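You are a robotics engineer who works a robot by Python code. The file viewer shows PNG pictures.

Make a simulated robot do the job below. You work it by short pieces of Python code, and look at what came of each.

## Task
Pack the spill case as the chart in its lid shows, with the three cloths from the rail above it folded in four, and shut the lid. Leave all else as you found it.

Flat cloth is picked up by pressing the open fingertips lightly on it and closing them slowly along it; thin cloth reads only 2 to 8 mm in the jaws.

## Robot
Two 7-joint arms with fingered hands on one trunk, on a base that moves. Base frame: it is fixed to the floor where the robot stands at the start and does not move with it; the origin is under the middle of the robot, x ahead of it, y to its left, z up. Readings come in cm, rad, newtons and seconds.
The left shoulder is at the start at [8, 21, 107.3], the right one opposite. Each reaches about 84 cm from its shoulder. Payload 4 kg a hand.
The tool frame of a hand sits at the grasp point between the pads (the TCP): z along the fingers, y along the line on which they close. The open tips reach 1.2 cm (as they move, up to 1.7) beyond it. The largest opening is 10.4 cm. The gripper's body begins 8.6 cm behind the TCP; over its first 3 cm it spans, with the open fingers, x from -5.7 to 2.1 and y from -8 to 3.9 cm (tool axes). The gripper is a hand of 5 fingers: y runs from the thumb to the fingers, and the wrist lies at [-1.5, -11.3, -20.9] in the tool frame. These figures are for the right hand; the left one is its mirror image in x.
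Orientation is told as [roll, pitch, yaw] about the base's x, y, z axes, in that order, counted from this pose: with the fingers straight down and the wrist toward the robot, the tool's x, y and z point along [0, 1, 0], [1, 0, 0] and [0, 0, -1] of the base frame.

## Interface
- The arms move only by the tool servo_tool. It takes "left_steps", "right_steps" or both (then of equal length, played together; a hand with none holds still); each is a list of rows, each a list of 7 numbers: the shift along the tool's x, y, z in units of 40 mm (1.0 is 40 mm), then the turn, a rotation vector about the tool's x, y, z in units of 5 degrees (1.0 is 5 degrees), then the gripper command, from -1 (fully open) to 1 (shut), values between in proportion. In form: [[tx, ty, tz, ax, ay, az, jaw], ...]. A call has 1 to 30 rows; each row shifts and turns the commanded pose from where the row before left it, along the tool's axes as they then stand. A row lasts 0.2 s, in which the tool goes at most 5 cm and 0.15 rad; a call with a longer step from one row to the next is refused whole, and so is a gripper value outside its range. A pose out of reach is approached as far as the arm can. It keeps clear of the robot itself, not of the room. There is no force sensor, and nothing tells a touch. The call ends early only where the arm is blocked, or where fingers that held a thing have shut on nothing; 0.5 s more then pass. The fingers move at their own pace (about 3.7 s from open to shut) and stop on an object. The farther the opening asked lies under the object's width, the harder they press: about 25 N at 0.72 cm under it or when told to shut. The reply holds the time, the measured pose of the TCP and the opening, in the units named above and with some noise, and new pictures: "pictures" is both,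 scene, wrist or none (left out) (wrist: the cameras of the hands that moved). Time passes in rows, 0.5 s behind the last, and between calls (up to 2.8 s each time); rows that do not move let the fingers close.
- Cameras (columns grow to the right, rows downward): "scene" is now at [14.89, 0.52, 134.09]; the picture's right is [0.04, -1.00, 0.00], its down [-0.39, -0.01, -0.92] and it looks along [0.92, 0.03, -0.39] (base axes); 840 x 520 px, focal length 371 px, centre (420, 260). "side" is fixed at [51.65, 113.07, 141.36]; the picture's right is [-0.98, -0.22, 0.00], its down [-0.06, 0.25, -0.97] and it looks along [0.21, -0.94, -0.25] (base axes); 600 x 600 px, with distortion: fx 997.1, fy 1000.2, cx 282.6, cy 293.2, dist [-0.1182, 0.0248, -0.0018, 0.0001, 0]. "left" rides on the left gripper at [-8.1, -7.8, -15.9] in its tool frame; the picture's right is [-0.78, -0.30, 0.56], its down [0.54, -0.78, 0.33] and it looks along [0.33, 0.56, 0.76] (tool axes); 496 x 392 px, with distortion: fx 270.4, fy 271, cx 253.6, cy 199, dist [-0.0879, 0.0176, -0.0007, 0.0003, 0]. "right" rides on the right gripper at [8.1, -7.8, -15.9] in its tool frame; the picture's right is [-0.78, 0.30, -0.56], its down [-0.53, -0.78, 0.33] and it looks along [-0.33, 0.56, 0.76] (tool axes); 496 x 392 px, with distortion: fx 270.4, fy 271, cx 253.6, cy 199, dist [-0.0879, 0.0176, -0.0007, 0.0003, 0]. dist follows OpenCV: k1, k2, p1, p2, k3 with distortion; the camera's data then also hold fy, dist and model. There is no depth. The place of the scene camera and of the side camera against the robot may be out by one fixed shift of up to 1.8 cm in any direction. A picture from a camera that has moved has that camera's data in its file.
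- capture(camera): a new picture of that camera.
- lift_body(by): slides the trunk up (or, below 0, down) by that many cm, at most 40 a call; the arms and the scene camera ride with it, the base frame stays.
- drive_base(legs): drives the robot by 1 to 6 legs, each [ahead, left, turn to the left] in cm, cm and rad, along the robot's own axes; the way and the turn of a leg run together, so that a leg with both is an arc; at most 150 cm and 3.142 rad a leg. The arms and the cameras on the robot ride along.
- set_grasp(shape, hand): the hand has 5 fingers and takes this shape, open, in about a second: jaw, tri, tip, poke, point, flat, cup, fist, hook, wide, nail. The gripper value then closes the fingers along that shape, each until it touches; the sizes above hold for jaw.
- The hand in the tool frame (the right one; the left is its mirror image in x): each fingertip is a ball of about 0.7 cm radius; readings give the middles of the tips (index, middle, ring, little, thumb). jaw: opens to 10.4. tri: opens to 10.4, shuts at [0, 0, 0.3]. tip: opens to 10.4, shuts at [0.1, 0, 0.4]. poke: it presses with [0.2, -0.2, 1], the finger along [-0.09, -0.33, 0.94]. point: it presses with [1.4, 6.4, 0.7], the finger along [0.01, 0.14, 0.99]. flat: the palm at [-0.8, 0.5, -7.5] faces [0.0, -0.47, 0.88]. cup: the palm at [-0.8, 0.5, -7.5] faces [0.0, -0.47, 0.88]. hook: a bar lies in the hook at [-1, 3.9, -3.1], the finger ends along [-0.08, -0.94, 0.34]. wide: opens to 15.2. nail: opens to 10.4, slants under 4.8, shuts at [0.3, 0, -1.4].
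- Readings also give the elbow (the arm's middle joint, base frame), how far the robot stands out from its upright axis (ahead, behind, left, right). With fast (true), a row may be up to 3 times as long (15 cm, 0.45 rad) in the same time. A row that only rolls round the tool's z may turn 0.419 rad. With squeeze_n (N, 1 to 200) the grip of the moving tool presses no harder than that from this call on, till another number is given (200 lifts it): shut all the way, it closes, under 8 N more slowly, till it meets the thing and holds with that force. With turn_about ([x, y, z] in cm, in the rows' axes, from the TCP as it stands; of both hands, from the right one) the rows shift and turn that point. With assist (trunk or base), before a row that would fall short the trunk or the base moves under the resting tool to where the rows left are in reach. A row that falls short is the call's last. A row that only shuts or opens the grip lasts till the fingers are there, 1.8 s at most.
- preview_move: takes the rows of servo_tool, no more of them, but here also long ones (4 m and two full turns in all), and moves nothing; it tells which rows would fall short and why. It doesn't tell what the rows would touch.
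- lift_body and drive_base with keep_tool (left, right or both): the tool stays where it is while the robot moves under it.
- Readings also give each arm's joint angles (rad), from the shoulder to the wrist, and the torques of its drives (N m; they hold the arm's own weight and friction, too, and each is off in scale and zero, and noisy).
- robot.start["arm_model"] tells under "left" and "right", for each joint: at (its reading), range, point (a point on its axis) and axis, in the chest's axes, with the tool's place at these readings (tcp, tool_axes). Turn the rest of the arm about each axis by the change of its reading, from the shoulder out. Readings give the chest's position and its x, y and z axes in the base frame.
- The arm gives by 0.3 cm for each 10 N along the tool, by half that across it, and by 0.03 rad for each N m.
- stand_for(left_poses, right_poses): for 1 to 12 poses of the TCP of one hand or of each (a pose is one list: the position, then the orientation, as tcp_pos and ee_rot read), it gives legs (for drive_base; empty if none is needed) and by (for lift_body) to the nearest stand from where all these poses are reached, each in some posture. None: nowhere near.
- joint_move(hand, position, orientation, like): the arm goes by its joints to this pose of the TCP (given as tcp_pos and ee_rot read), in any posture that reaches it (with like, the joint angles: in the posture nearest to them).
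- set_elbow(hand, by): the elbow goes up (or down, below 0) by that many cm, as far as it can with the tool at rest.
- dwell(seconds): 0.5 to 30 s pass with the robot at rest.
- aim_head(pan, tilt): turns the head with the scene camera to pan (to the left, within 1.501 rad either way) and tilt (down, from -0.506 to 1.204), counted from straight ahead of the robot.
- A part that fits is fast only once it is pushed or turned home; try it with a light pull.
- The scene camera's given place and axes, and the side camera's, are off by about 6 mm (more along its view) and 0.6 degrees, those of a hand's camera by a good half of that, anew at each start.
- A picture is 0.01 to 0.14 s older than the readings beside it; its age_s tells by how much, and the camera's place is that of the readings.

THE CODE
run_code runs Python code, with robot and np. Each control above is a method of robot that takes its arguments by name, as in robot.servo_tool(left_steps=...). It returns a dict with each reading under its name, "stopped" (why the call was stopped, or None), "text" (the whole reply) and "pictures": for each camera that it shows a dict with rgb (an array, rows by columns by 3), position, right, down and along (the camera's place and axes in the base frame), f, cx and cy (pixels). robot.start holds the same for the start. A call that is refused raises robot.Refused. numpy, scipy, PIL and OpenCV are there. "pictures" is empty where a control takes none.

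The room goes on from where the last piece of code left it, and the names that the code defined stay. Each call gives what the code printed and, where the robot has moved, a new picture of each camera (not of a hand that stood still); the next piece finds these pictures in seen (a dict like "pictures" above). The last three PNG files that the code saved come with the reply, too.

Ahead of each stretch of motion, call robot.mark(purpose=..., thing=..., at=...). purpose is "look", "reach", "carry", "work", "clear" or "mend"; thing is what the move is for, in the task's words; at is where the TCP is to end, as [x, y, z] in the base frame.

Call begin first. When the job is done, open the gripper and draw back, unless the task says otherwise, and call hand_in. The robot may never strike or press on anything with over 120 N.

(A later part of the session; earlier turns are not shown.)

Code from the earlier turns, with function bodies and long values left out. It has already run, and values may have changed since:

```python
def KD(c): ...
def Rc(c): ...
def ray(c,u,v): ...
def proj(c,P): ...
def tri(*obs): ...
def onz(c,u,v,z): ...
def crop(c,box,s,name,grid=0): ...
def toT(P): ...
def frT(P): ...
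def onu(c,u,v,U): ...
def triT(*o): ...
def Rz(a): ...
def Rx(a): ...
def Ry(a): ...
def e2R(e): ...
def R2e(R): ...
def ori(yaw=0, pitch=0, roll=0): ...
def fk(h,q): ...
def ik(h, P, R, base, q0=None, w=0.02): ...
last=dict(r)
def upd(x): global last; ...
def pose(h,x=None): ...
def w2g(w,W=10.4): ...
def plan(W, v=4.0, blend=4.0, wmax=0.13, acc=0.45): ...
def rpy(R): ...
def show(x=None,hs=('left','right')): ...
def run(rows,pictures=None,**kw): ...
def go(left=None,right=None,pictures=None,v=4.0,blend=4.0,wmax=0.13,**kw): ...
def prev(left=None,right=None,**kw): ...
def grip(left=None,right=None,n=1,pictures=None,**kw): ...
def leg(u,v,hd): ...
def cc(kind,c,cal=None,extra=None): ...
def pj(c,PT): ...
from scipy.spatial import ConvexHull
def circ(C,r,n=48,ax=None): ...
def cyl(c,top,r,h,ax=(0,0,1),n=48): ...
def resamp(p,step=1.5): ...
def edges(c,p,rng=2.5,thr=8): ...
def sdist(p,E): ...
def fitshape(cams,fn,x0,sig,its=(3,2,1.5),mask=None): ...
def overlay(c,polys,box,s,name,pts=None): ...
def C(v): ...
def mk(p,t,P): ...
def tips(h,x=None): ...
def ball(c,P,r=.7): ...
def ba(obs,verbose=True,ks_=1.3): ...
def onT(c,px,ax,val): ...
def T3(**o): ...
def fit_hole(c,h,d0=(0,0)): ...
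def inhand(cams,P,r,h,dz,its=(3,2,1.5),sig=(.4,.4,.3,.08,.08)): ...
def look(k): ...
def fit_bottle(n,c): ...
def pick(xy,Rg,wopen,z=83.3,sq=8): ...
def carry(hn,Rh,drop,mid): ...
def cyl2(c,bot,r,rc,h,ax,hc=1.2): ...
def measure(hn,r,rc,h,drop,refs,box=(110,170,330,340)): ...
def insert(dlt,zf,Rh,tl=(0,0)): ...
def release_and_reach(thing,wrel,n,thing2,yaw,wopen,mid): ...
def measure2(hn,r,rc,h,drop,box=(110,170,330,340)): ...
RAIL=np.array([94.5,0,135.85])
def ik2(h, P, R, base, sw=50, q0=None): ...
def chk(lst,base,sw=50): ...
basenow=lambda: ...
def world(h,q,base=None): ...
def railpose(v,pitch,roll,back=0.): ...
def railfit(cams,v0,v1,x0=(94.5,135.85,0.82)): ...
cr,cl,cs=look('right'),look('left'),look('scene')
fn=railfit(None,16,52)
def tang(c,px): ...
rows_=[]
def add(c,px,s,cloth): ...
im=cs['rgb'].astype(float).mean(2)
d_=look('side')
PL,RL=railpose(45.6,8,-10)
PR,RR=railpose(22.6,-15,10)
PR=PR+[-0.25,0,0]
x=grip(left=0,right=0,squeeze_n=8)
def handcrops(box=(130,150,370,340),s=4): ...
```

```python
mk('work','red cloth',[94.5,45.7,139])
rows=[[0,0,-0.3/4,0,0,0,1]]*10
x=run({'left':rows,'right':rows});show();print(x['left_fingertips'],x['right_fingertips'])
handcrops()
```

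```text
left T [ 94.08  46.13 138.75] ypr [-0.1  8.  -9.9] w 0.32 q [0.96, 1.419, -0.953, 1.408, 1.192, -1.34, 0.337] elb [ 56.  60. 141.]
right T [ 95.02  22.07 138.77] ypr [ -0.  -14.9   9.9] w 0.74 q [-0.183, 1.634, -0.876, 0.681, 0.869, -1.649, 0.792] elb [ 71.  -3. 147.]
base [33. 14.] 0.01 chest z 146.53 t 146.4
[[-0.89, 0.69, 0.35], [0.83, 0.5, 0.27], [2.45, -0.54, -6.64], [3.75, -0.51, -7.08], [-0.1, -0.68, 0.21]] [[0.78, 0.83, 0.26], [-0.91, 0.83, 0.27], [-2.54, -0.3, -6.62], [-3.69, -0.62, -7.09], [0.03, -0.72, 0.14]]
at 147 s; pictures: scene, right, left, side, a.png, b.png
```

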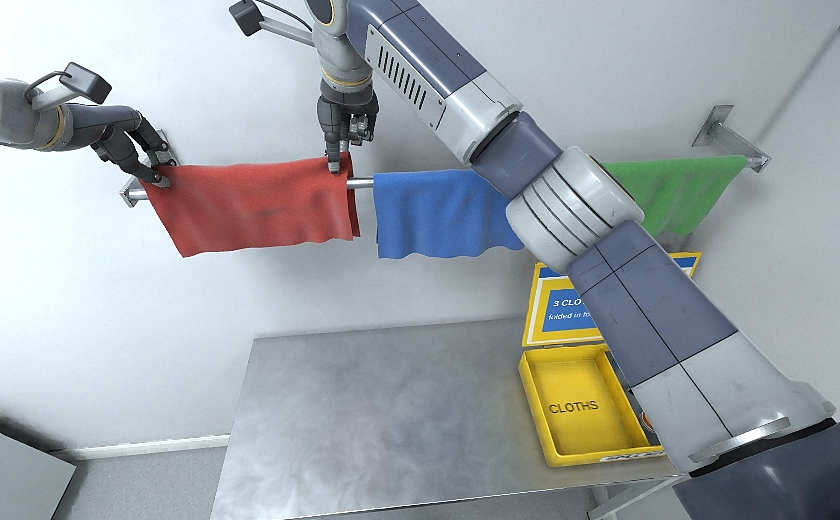

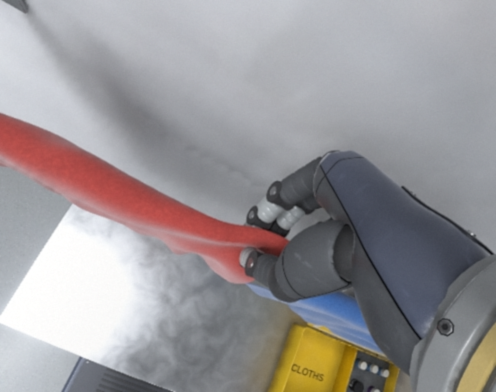

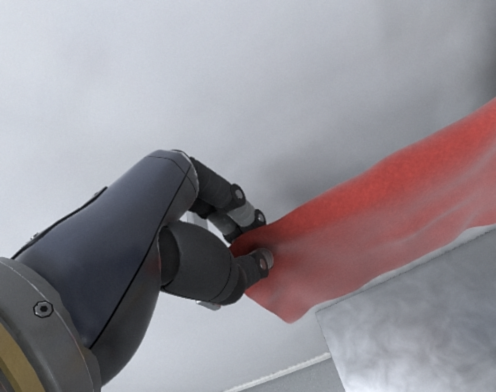

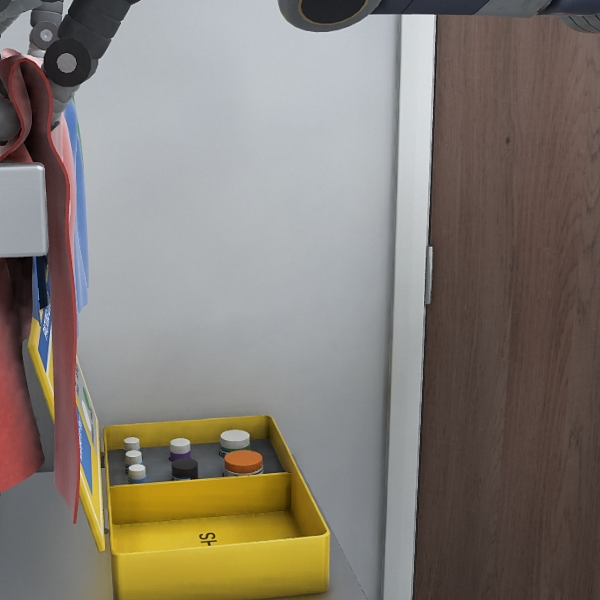

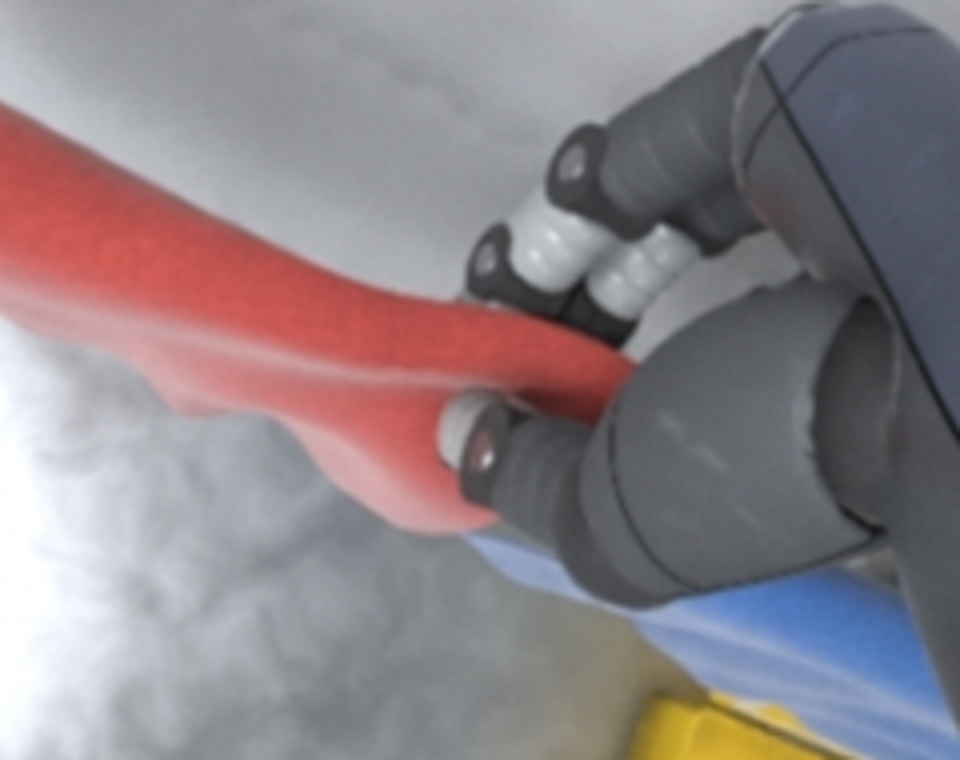

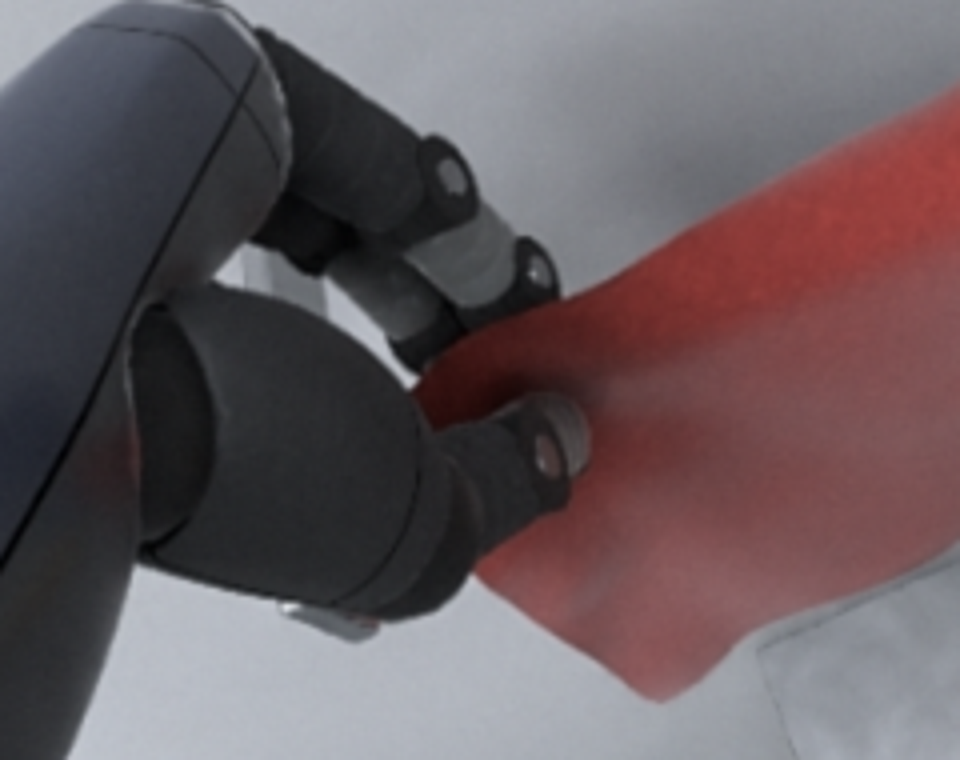

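```python
mk('carry','red cloth',[74,34.5,142])
def both(c,half,pitch,roll=10): 
    c=np.array(c,float);return (c+[0,half,0],ori(0,pitch,-roll),None),(c-[0,half,0],ori(0,pitch,roll),None)
def gob(ws,**kw): return go(left=[w[0] for w in ws],right=[w[1] for w in ws],**kw)
ws=[both([91,34.1,145],11.65,5),both([81,33.5,148.5],11.65,15),both([75,24,144],11.65,10)]
x=prev(left=[w[0] for w in ws],right=[w[1] for w in ws],v=2.5)
if 'every row is in reach' in x['text']:
    x=gob(ws,v=[2,2.5,2.5],squeeze_n=15);show()
```

```text
13 rows: every row is in reach
left fingertips at the last pose, as now bent (base frame): [[55.5, 62.0, 143.9], [54.8, 63.5, 143.6], [51.7, 65.3, 149.9], [51.2, 66.4, 150.1], [54.0, 62.2, 143.8]]
right fingertips at the last pose, as now bent (base frame): [[64.2, 42.3, 144.0], [64.9, 40.8, 143.7], [63.9, 37.3, 149.9], [64.2, 36.1, 150.1], [63.2, 41.1, 143.8]]
left T [ 75.06  35.64 144.11] ypr [  0.3   9.9 -10.1] w 0.26 q [1.154, 1.553, -0.764, 2.138, 1.407, -1.651, 0.937] elb [ 52.  63. 144.]
right T [ 74.94  12.32 143.94] ypr [ 0.1  9.8 10. ] w 0.45 q [0.433, 1.805, -1.018, 2.037, 1.187, -1.813, 1.534] elb [ 67. -20. 152.]
base [33.1 14. ] 0.01 chest z 146.48 t 151.2
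at 151 s; pictures: scene, right, left, side
```

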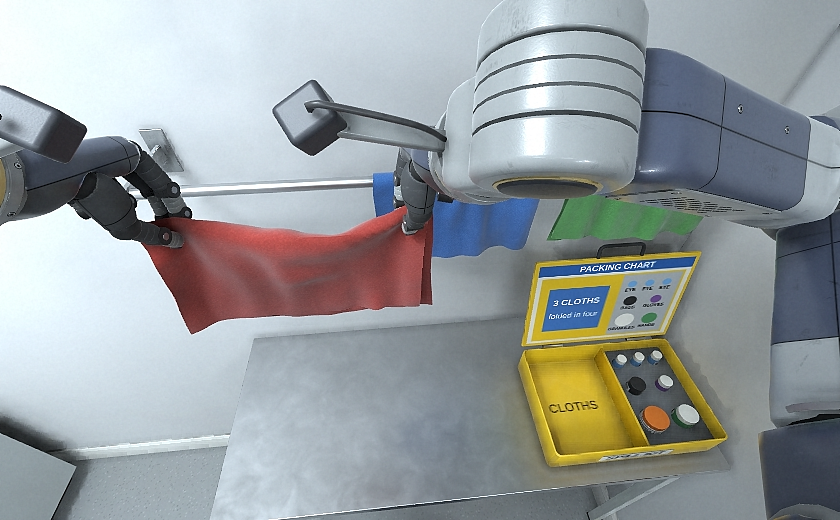

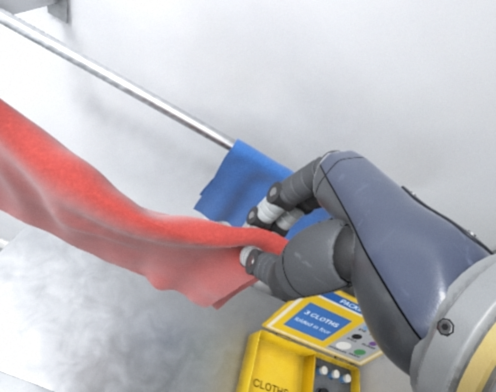

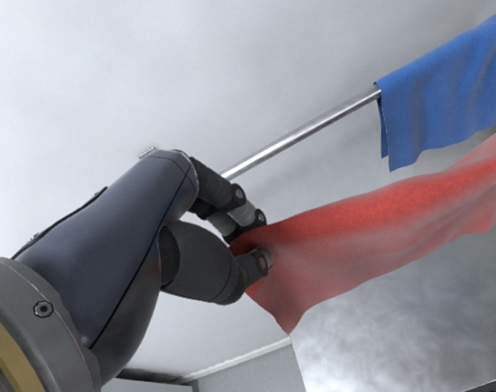

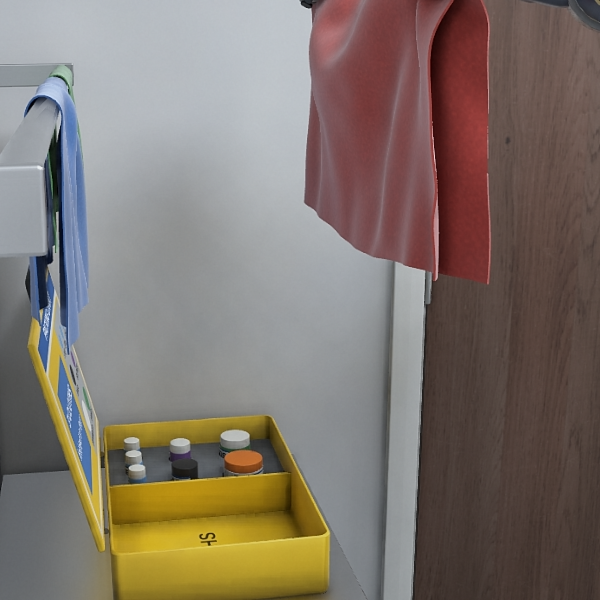

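```python
mk('carry','red cloth',[78,6,128])
x=upd(robot.drive_base(legs=[leg(36.5,-4,0)]));show()
x=upd(robot.lift_body(by=-17));show()
```

```text
left T [ 78.59  16.77 144.09] ypr [ -0.4   9.9 -10. ] w 0.26 q [1.155, 1.55, -0.764, 2.142, 1.407, -1.649, 0.935] elb [ 55.  45. 144.]
right T [ 78.28  -6.55 143.94] ypr [-0.6  9.7 10.1] w 0.45 q [0.433, 1.805, -1.016, 2.037, 1.187, -1.813, 1.534] elb [ 70. -39. 152.]
base [36.3 -4. ] -0.004 chest z 146.48 t 154.1
left T [ 78.49  17.04 127.13] ypr [ -0.3   9.9 -10.1] w 0.26 q [1.155, 1.546, -0.768, 2.143, 1.403, -1.648, 0.935] elb [ 55.  45. 128.]
right T [ 78.19  -6.29 127.03] ypr [-0.5  9.8 10. ] w 0.45 q [0.433, 1.801, -1.019, 2.037, 1.183, -1.812, 1.534] elb [ 70. -39. 136.]
base [36.3 -4. ] -0.004 chest z 129.64 t 156.9
at 157 s; pictures: scene, right, left, side
```

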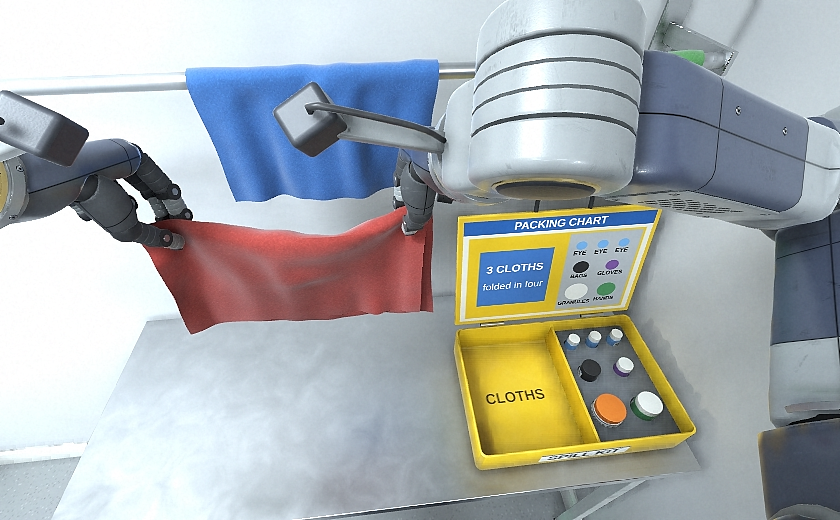

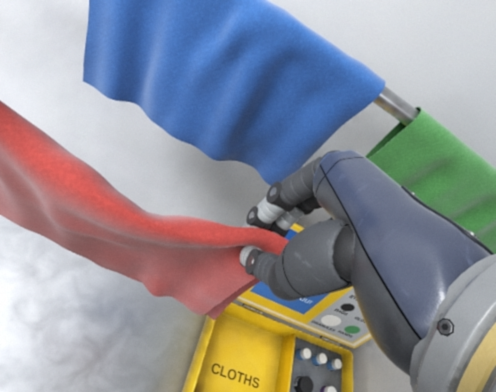

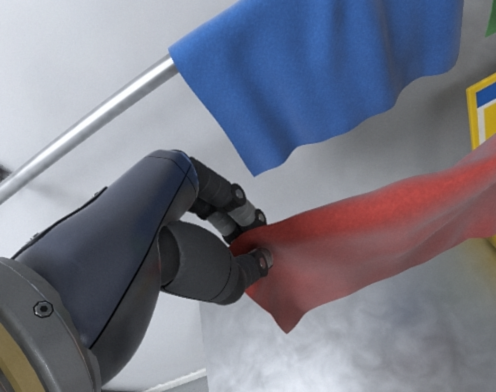

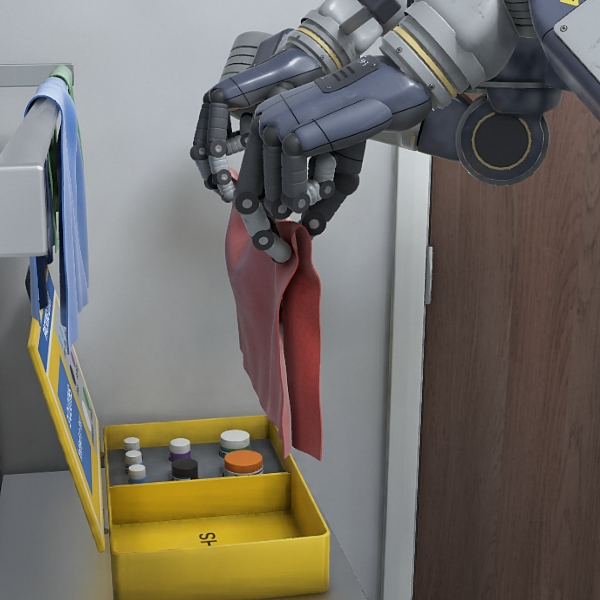

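```python
VC=6.0
def laypath(u0,half,L=15.3):
    ws=[both([u0+1,VC,106],half,0,8),both([u0-0.5,VC,96],half,-5,8)]
    for a in (15,35,55,72):
        ws.append(both([u0+L*np.sin(np.radians(a))+a/72*1.0,VC,78.3+L*np.cos(np.radians(a))],half,-5-10*a/72,8))
    ws.append(both([u0+L+3,VC,79.9],half,-15,8));return ws
ws=laypath(69.5,12.0);mk('carry','red cloth',[87.8,VC,80])
x=prev(left=[w[0] for w in ws],right=[w[1] for w in ws],v=2.5)
if 'every row is in reach' in x['text']:
    x=gob(ws,v=[3.5,2.5,1.6,1.6,1.6,1.6,1.3],blend=3);show()
```

```text
24 rows: every row is in reach
left fingertips at the last pose, as now bent (base frame): [[74.2, 51.1, 79.5], [73.3, 52.6, 79.3], [73.1, 55.2, 85.9], [72.6, 56.3, 86.1], [72.8, 51.2, 79.9]]
right fingertips at the last pose, as now bent (base frame): [[83.3, 30.6, 79.3], [83.8, 29.0, 79.2], [85.4, 27.0, 85.9], [85.8, 25.8, 86.2], [82.4, 29.5, 79.8]]
left T [87.87 18.06 79.8 ] ypr [ -0.2 -14.8  -8.1] w 0.26 q [0.937, 0.867, -1.691, 1.246, 0.826, -0.871, 0.562] elb [ 57.  37. 110.]
right T [87.84 -5.96 79.79] ypr [ -0.1 -14.9   8. ] w 0.45 q [0.255, 1.14, -1.998, 1.133, 0.908, -0.763, 1.363] elb [ 70. -34. 118.]
base [36.3 -4. ] -0.004 chest z 129.51 t 164.4
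at 164 s; pictures: scene, right, left, side
```

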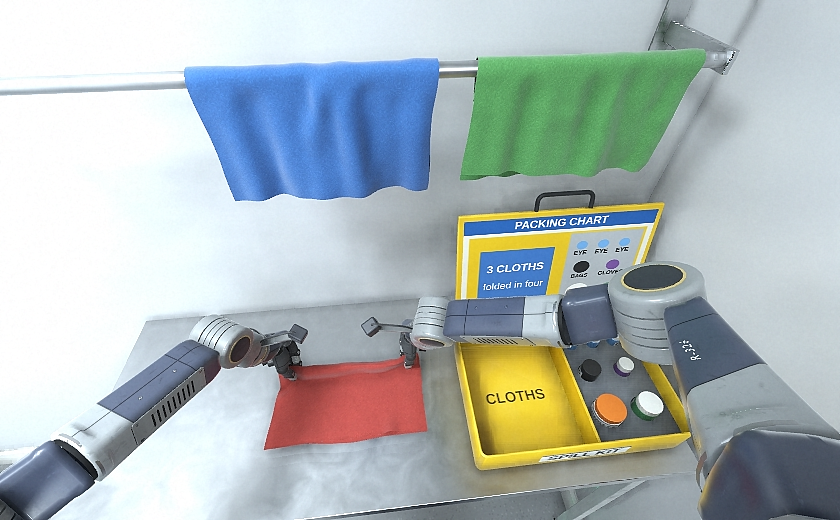

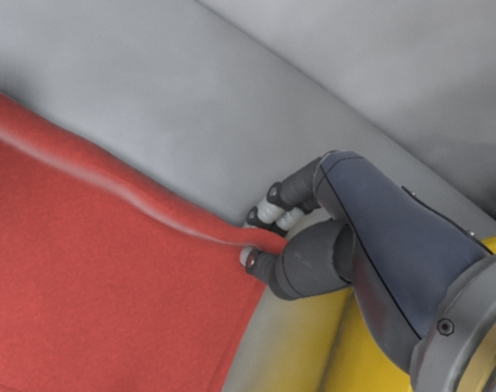

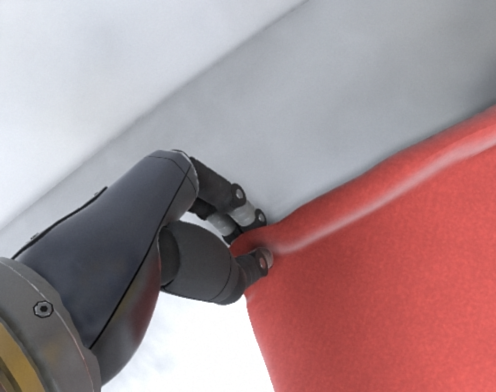

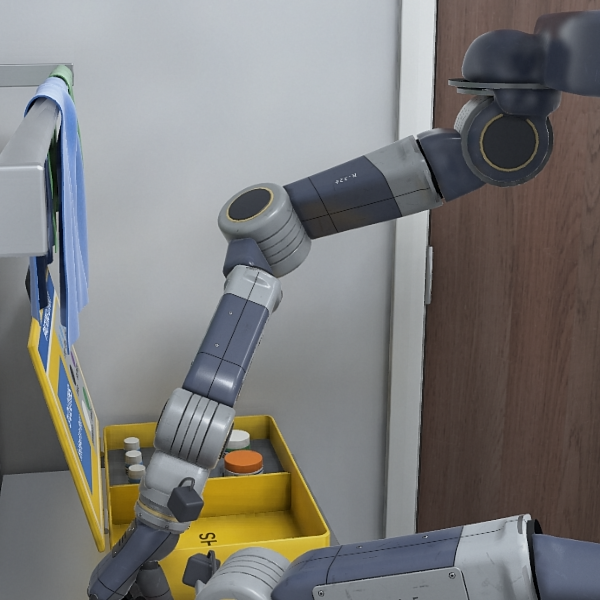

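```python
def letgo(shift,w=4.4,n=7):
    rows={}
    for h in ('left','right'):
        P,R=pose(h);t=R.T@frT(shift)/4/n
        rows[h]=[[*map(float,t),0,0,0,w2g(w*min(1,(k+2)/n))] for k in range(n)]
    return run(rows)
mk('clear','red cloth',[89.5,VC,85])
x=letgo([1.8,0,0.9]);show()
PL,RL=pose('left');PR,RR=pose('right')
x=go(left=[(PL+[0,0,4.5],ori(-5,-8,-5),5)],right=[(PR+[0,0,4.5],ori(5,-8,5),5)],v=2.5);show()
cs=look('scene');crop(cs,(240,320,460,470),5,'a.png',10)
```

```text
left T [89.74 18.07 80.69] ypr [ -0.2 -14.9  -8.1] w 4.13 q [0.874, 0.897, -1.641, 1.192, 0.871, -0.883, 0.536] elb [ 58.  36. 111.]
right T [89.76 -5.93 80.7 ] ypr [ -0.1 -14.9   8. ] w 4.22 q [0.232, 1.157, -1.962, 1.075, 0.976, -0.764, 1.279] elb [ 71. -33. 118.]
base [36.3 -4. ] -0.004 chest z 129.51 t 166.3
left T [89.72 18.11 85.22] ypr [-5.  -7.9 -5. ] w 4.9 q [0.979, 0.942, -1.686, 1.401, 0.773, -0.888, 0.553] elb [ 56.  38. 112.]
right T [89.78 -5.95 85.21] ypr [ 5.  -8.2  5.1] w 4.86 q [0.283, 1.258, -1.997, 1.276, 0.826, -0.819, 1.375] elb [ 71. -35. 121.]
base [36.3 -4. ] -0.004 chest z 129.5 t 167.6
at 168 s; pictures: scene, right, left, side, a.png
```

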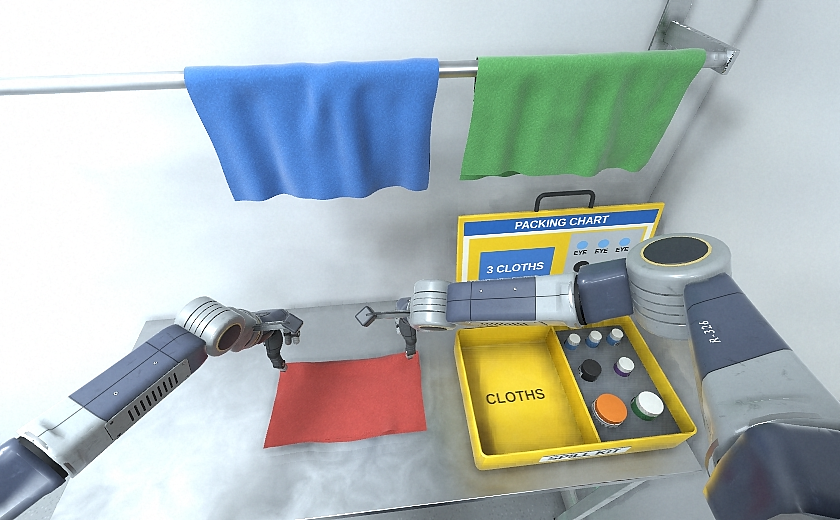

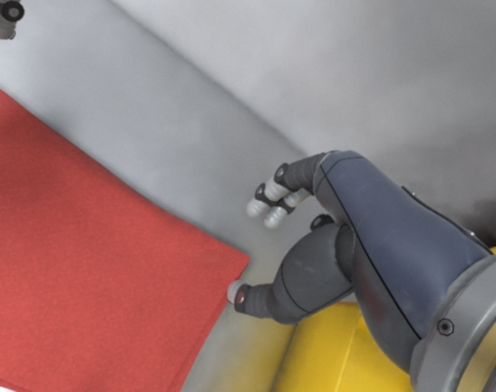

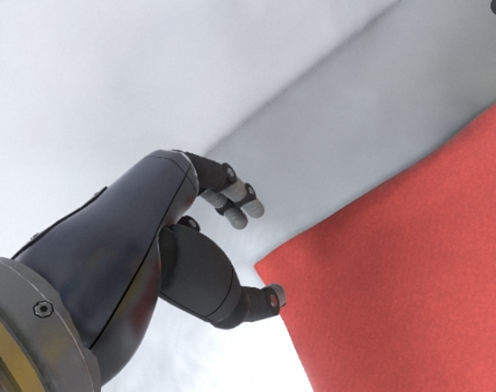

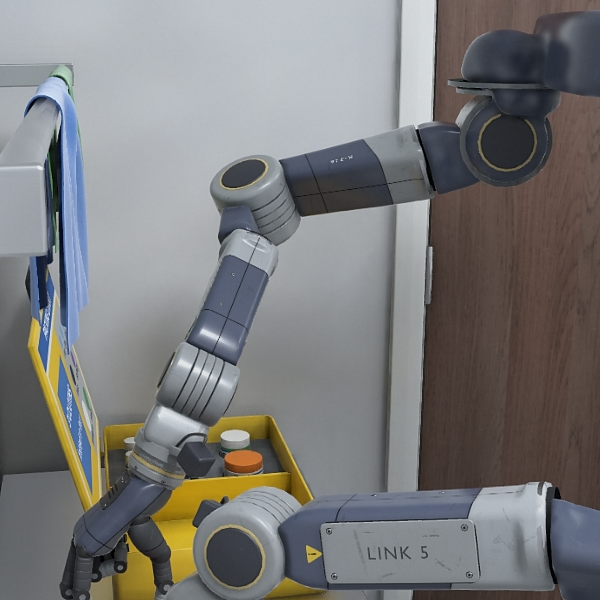

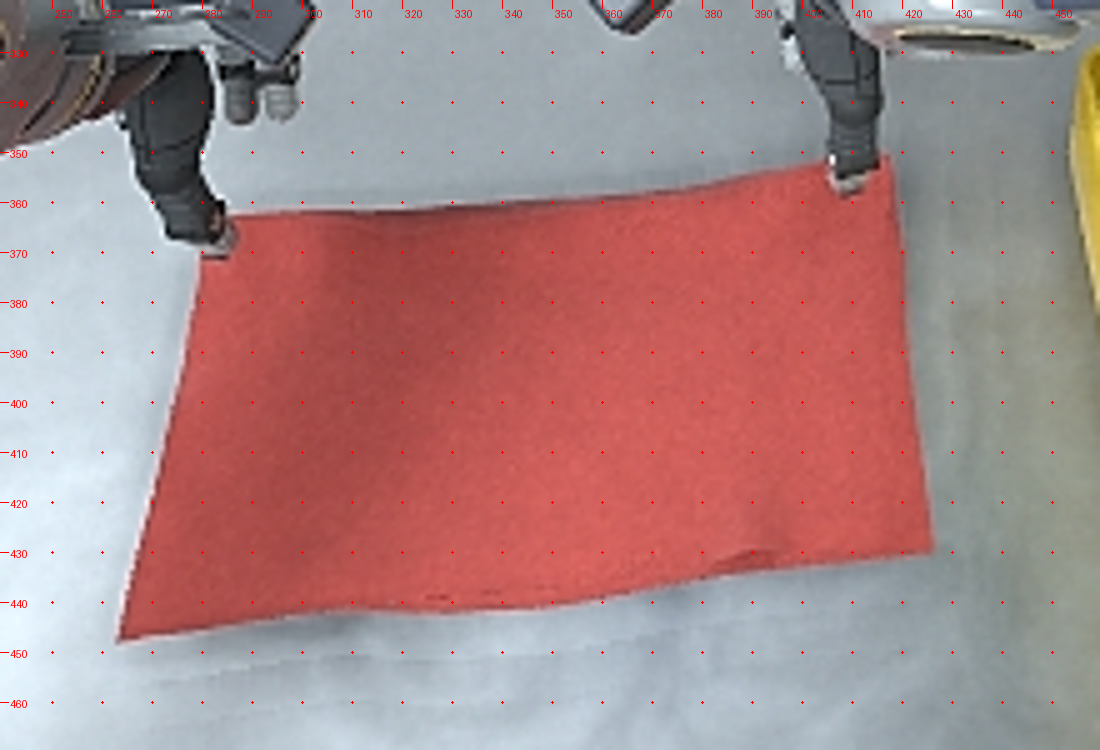

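```python
cr,cl=look('right'),look('left')
for n,c,px in [('NL',cs,(263,447.5)),('NR',cs,(426.3,429.7)),('FR',cs,(417.5,350.5)),('Fmid',cs,(350,359.5)),('Nmid',cs,(348,441)),('FR r',cr,(249,256)),('FL l',cl,(254,266))]:
    print(n,onT(c,px,2,78.3).round(2))
print('FR tri',triT((cs,417.5,350.5),(cr,249,256)))
def second(uN,uF,vN,vF,z): return (np.array([uN,vN,z]),ori(-90),None),(np.array([uF,vF,z]),ori(90),None)
Lw=[([80,14,87],ori(-45,0,0),5),([74.7,6,85],ori(-90),5),([74.7,6,79],ori(-90),5)]
Rw=[([88.5,-1,87],ori(45,0,0),5),([86.5,6,85],ori(90),5),([86.5,6,79],ori(90),5)]
x=prev(left=Lw,right=Rw)
```

```text
NL [74.45 22.24 78.3 ]
NR [74.4  -8.16 78.3 ]
FR [91.47 -8.19 78.3 ]
Fmid [90.85  6.69 78.3 ]
Nmid [73.93  6.64 78.3 ]
FR r [91.29 -8.24 78.3 ]
FL l [90.86 21.54 78.3 ]
FR tri (array([91.2, -8.1, 78.7]), [0.05, 0.05])
15 rows: every row is in reach
left fingertips at the last pose, as now bent (base frame): [[66.6, 31.9, 78.6], [68.1, 32.6, 78.6], [68.2, 36.9, 84.5], [69.1, 37.5, 85.2], [64.8, 38.2, 78.7]]
right fingertips at the last pose, as now bent (base frame): [[74.8, 42.5, 78.6], [76.3, 43.2, 78.6], [79.4, 40.3, 84.5], [80.5, 40.7, 85.2], [78.2, 37.0, 78.7]]
at 168 s; pictures: scene, side
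```

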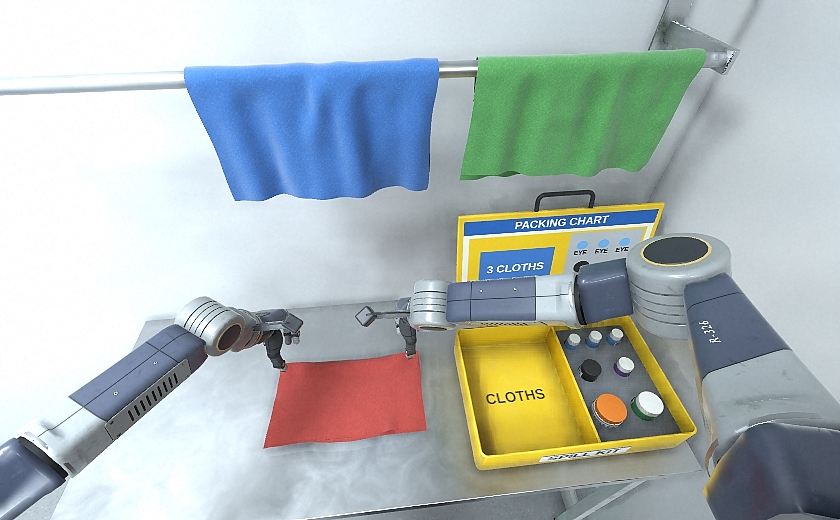

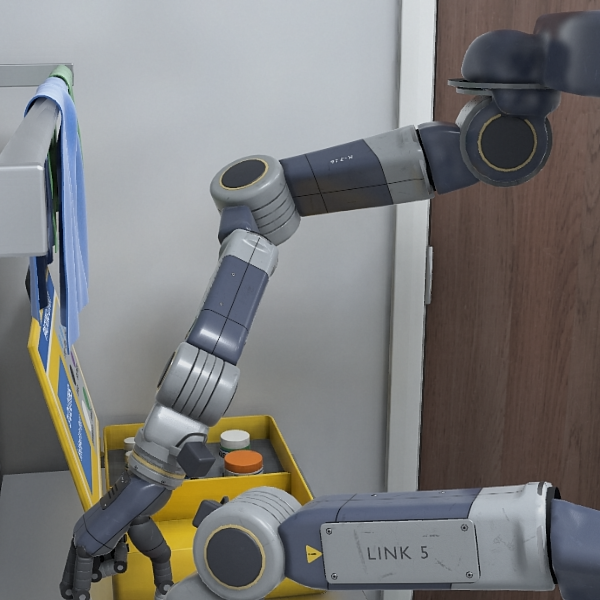

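```python
uN,uF,vN,vF=76.4,88.2,6.95,6.7
Lw=[([81,15,87],ori(-45,0,0),5.5),([uN,vN,84.5],ori(-90),5.5),([uN,vN,81.2],ori(-90),5.5)]
Rw=[([89,-1,86],ori(45,0,0),5.5),([uF,vF,84.5],ori(87),5.5),([uF,vF,81.2],ori(87),5.5)]
x=prev(left=Lw+[([uN,vN,78.8],None,None)],right=Rw+[([uF,vF,78.8],None,None)])
if 'every row is in reach' in x['text']:
    mk('reach','red cloth',[uN,vN,79]);x=go(left=Lw,right=Rw,v=[3,3,1.5],blend=3);show();print(x['left_joint torques'],x['right_joint torques'])
```

```text
15 rows: every row is in reach
left fingertips at the last pose, as now bent (base frame): [[67.8, 33.5, 78.4], [69.3, 34.2, 78.4], [69.3, 38.4, 84.3], [70.3, 39.0, 85.0], [66.0, 39.8, 78.5]]
right fingertips at the last pose, as now bent (base frame): [[76.2, 43.9, 78.3], [77.7, 44.6, 78.4], [80.7, 41.5, 84.3], [81.8, 41.8, 85.0], [79.3, 38.2, 78.5]]
left T [76.38  6.96 81.21] ypr [-89.9  -0.1   0. ] w 5.41 q [0.93, 0.974, -1.965, 1.419, 1.641, -0.805, -1.206] elb [ 58.  38. 113.]
right T [88.11  6.71 81.16] ypr [87.  -0.1 -0.1] w 5.34 q [-0.075, 1.058, -1.646, 0.62, 1.97, -0.726, -1.166] elb [ 70. -25. 115.]
base [36.3 -4. ] -0.004 chest z 129.48 t 171.7
[0.09, 8.39, 4.35, 3.41, 0.54, 0.35, 0.03] [0.43, 13.31, 3.61, 1.8, 0.51, 0.17, -0.06]
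at 172 s; pictures: scene, right, left, side
```

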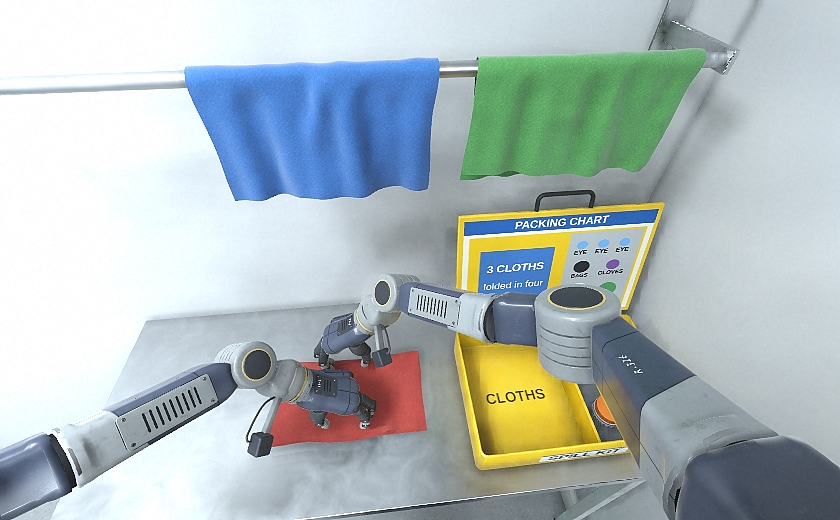

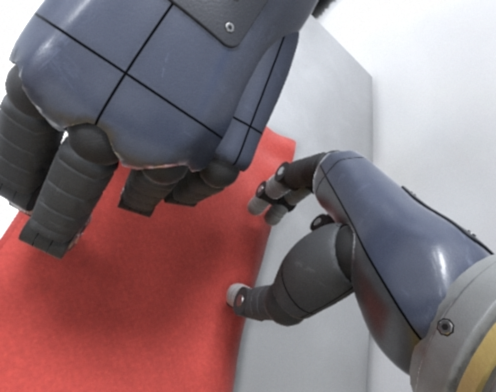

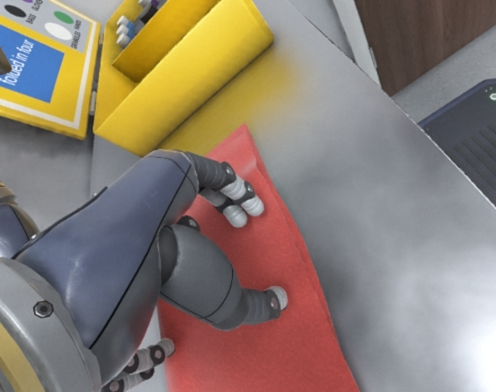

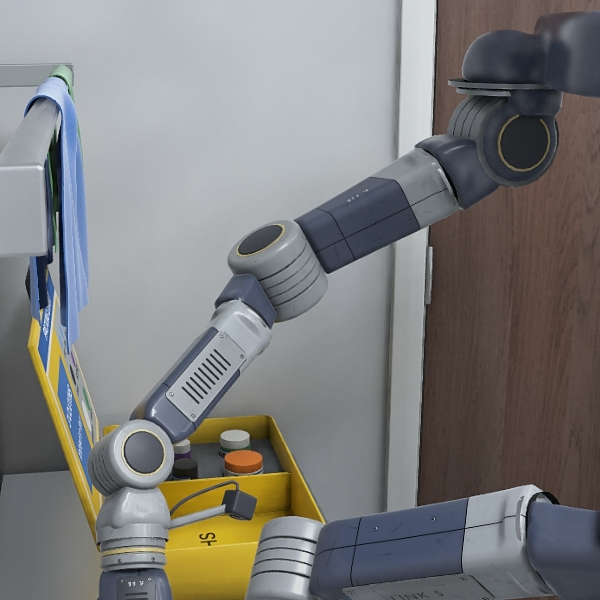

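```python
def rd():
    for h in('left','right'): print(h,pose(h)[0].round(2),last[h+'_joint torques'],'tips z',tips(h)[[0,1,4],2].round(2),np.array(last[h+'_fingertips'])[[0,1,4]].tolist())
rd()
x=go(left=[([uN,vN,79.15],ori(-90),None)],right=[([uF,vF,79.15],ori(87),None)],v=0.8);rd()
```

```text
left [76.38  6.96 81.21] [0.09, 8.39, 4.35, 3.41, 0.54, 0.35, 0.03] tips z [80.79 80.8  80.92] [[-0.88, 3.39, 0.41], [0.78, 3.38, 0.4], [-0.01, -3.55, 0.3]]
right [88.11  6.71 81.16] [0.43, 13.31, 3.61, 1.8, 0.51, 0.17, -0.06] tips z [80.79 80.7  80.85] [[0.96, 3.36, 0.36], [-0.79, 3.48, 0.45], [-0.03, -3.51, 0.32]]
left [76.42  6.87 79.36] [0.21, 7.0, 3.36, 2.7, 0.31, 0.12, -0.05] tips z [78.96 78.97 79.05] [[-0.88, 3.39, 0.41], [0.78, 3.38, 0.4], [-0.01, -3.55, 0.3]]
right [88.19  6.7  79.32] [0.53, 12.09, 2.23, 1.42, 0.27, 0.06, -0.04] tips z [78.96 78.99 79.  ] [[0.96, 3.36, 0.36], [-0.76, 3.35, 0.33], [-0.03, -3.51, 0.32]]
at 173 s; pictures: scene, right, left, side
```

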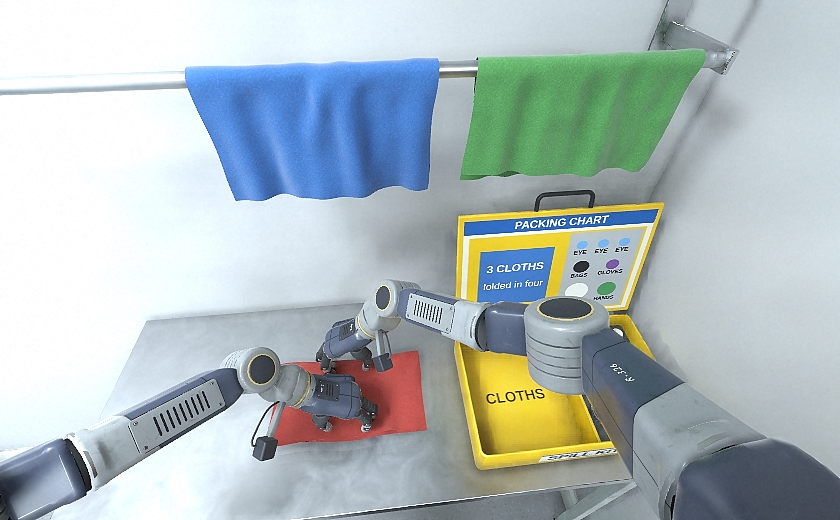

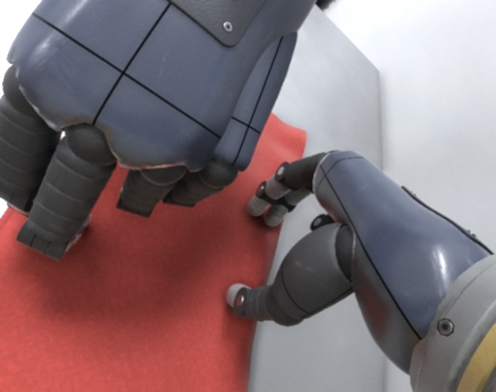

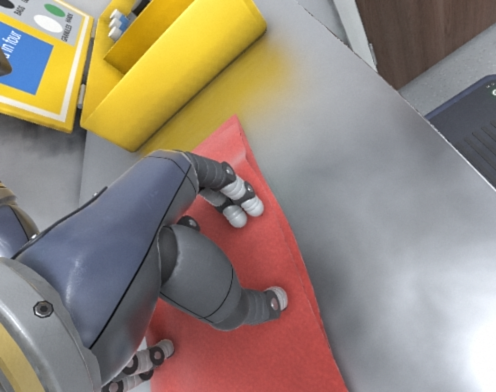

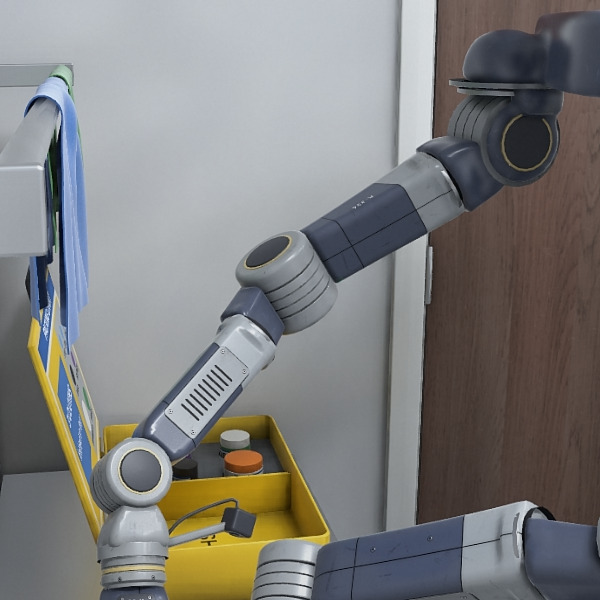

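```python
mk('work','red cloth',[uN,vN,79.3])
def sweep(w0,n=14,dz=0.15):
    rows=[[0,0,(dz/4 if k==0 else 0),0,0,0,w2g(w0*(1-(k+1)/n))] for k in range(n)]+[[0,0,0,0,0,0,1]]
    return run({'left':rows,'right':rows},squeeze_n=15)
x=sweep(5.4);show();rd();handcrops(box=(110,130,370,350))
```

```text
left T [76.37  6.79 79.28] ypr [-89.9   0.2  -0.1] w 0.99 q [0.911, 0.934, -1.97, 1.351, 1.658, -0.787, -1.265] elb [ 58.  38. 112.]
right T [88.22  6.75 79.24] ypr [87.   0.1 -0.2] w 1.18 q [-0.134, 1.018, -1.585, 0.506, 1.997, -0.735, -1.262] elb [ 70. -24. 114.]
base [36.3 -4. ] -0.004 chest z 129.47 t 178.2
left [76.37  6.79 79.28] [0.22, 7.66, 2.85, 2.2, -0.04, 0.23, -0.08] tips z [79.02 79.04 79.28] [[-0.74, 1.07, 0.27], [0.99, 0.92, 0.24], [-0.07, -0.32, 0.0]]
right [88.22  6.75 79.24] [0.44, 11.04, 1.8, 1.69, -0.03, 0.12, -0.07] tips z [79.   78.9  79.28] [[0.79, 1.13, 0.24], [-0.89, 1.23, 0.35], [0.21, -0.5, -0.04]]
at 178 s; pictures: scene, right, left, side, a.png, b.png
```

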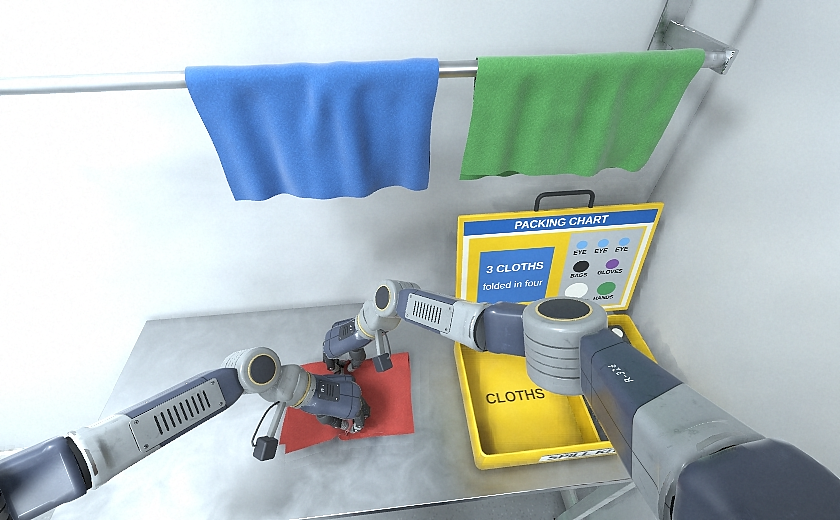

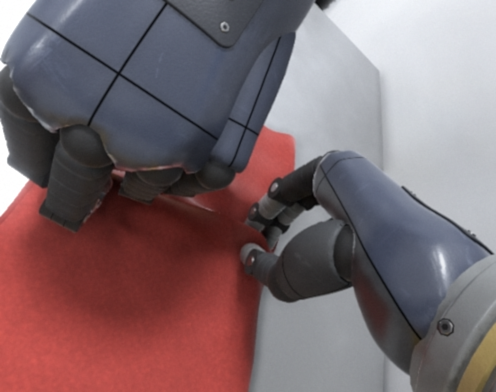

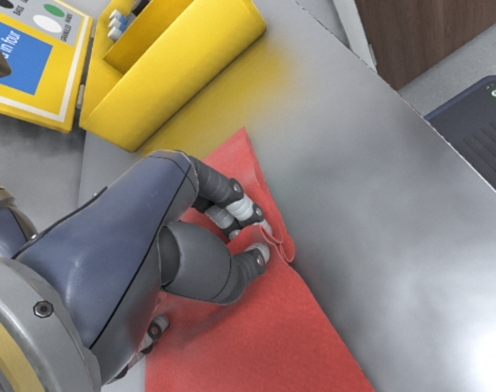

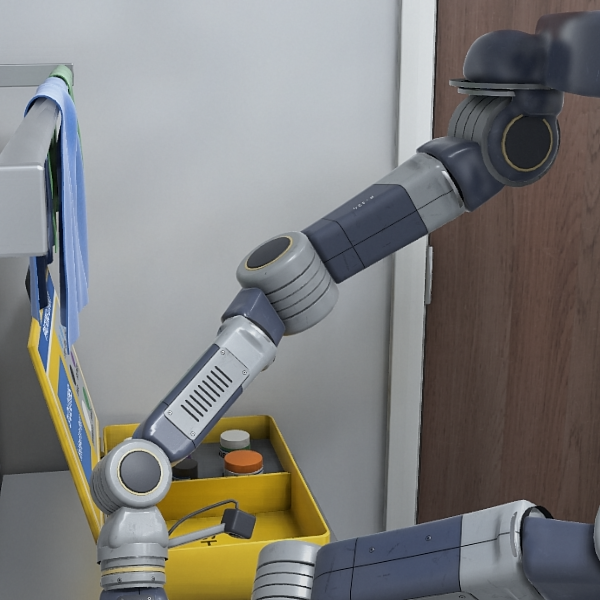

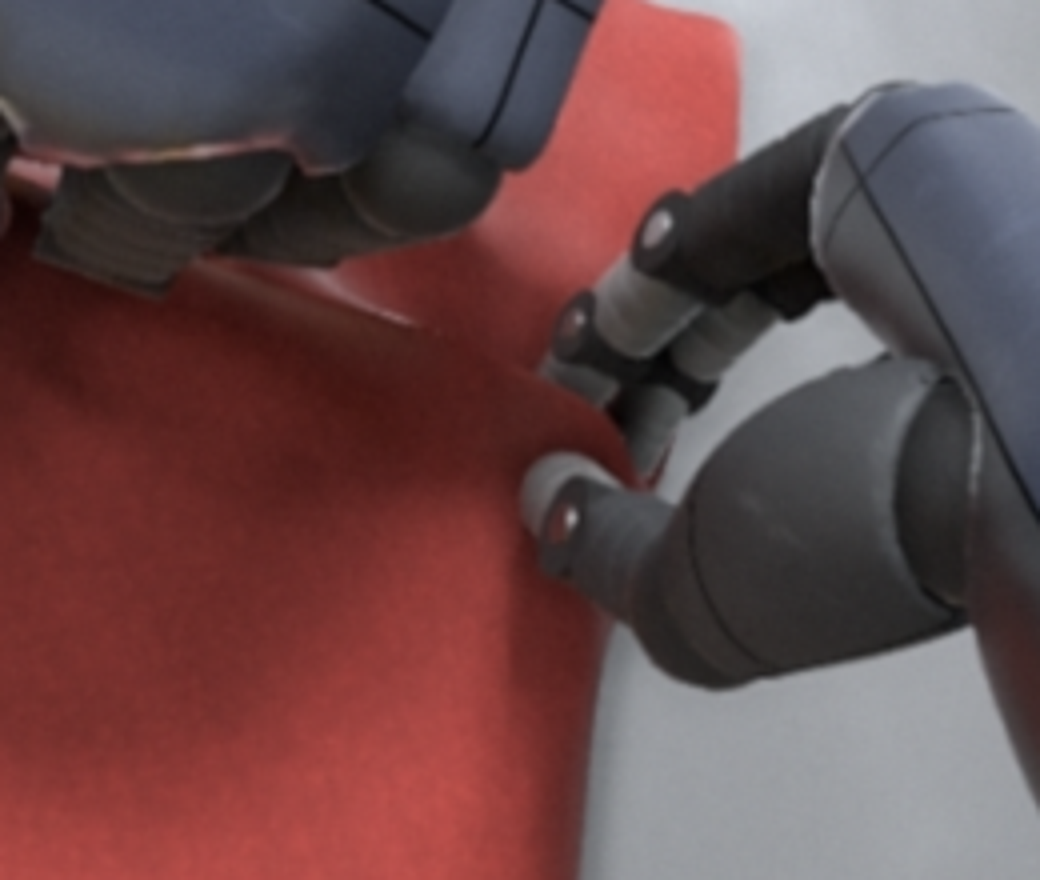

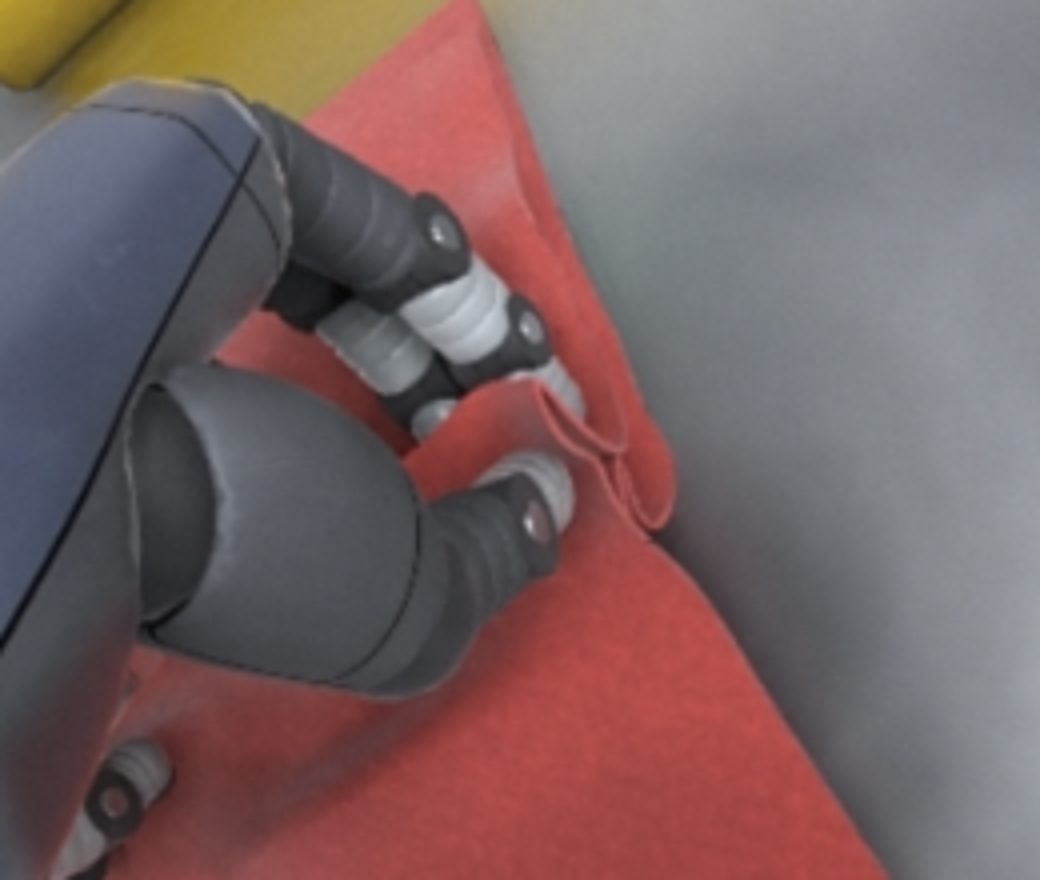

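```python
mk('work','red cloth',[uN-3,vN,96])
PL,RL=pose('left');PR,RR=pose('right')
x=go(left=[(PL+[0,0,6],ori(-90),None)],right=[(PR+[0,0,6],ori(88),None)],v=1.3);show();handcrops(box=(110,130,370,380))
```

```text
left T [76.39  6.92 84.98] ypr [-89.9  -0.1   0. ] w 0.9 q [0.942, 1.058, -1.948, 1.527, 1.648, -0.831, -1.114] elb [ 59.  40. 115.]
right T [88.18  6.74 85.06] ypr [88.  -0.1  0.4] w 0.77 q [-0.019, 1.138, -1.681, 0.738, 1.951, -0.766, -1.068] elb [ 72. -27. 117.]
base [36.3 -4. ] -0.004 chest z 129.46 t 179.9
at 180 s; pictures: scene, right, left, side, a.png, b.png
```

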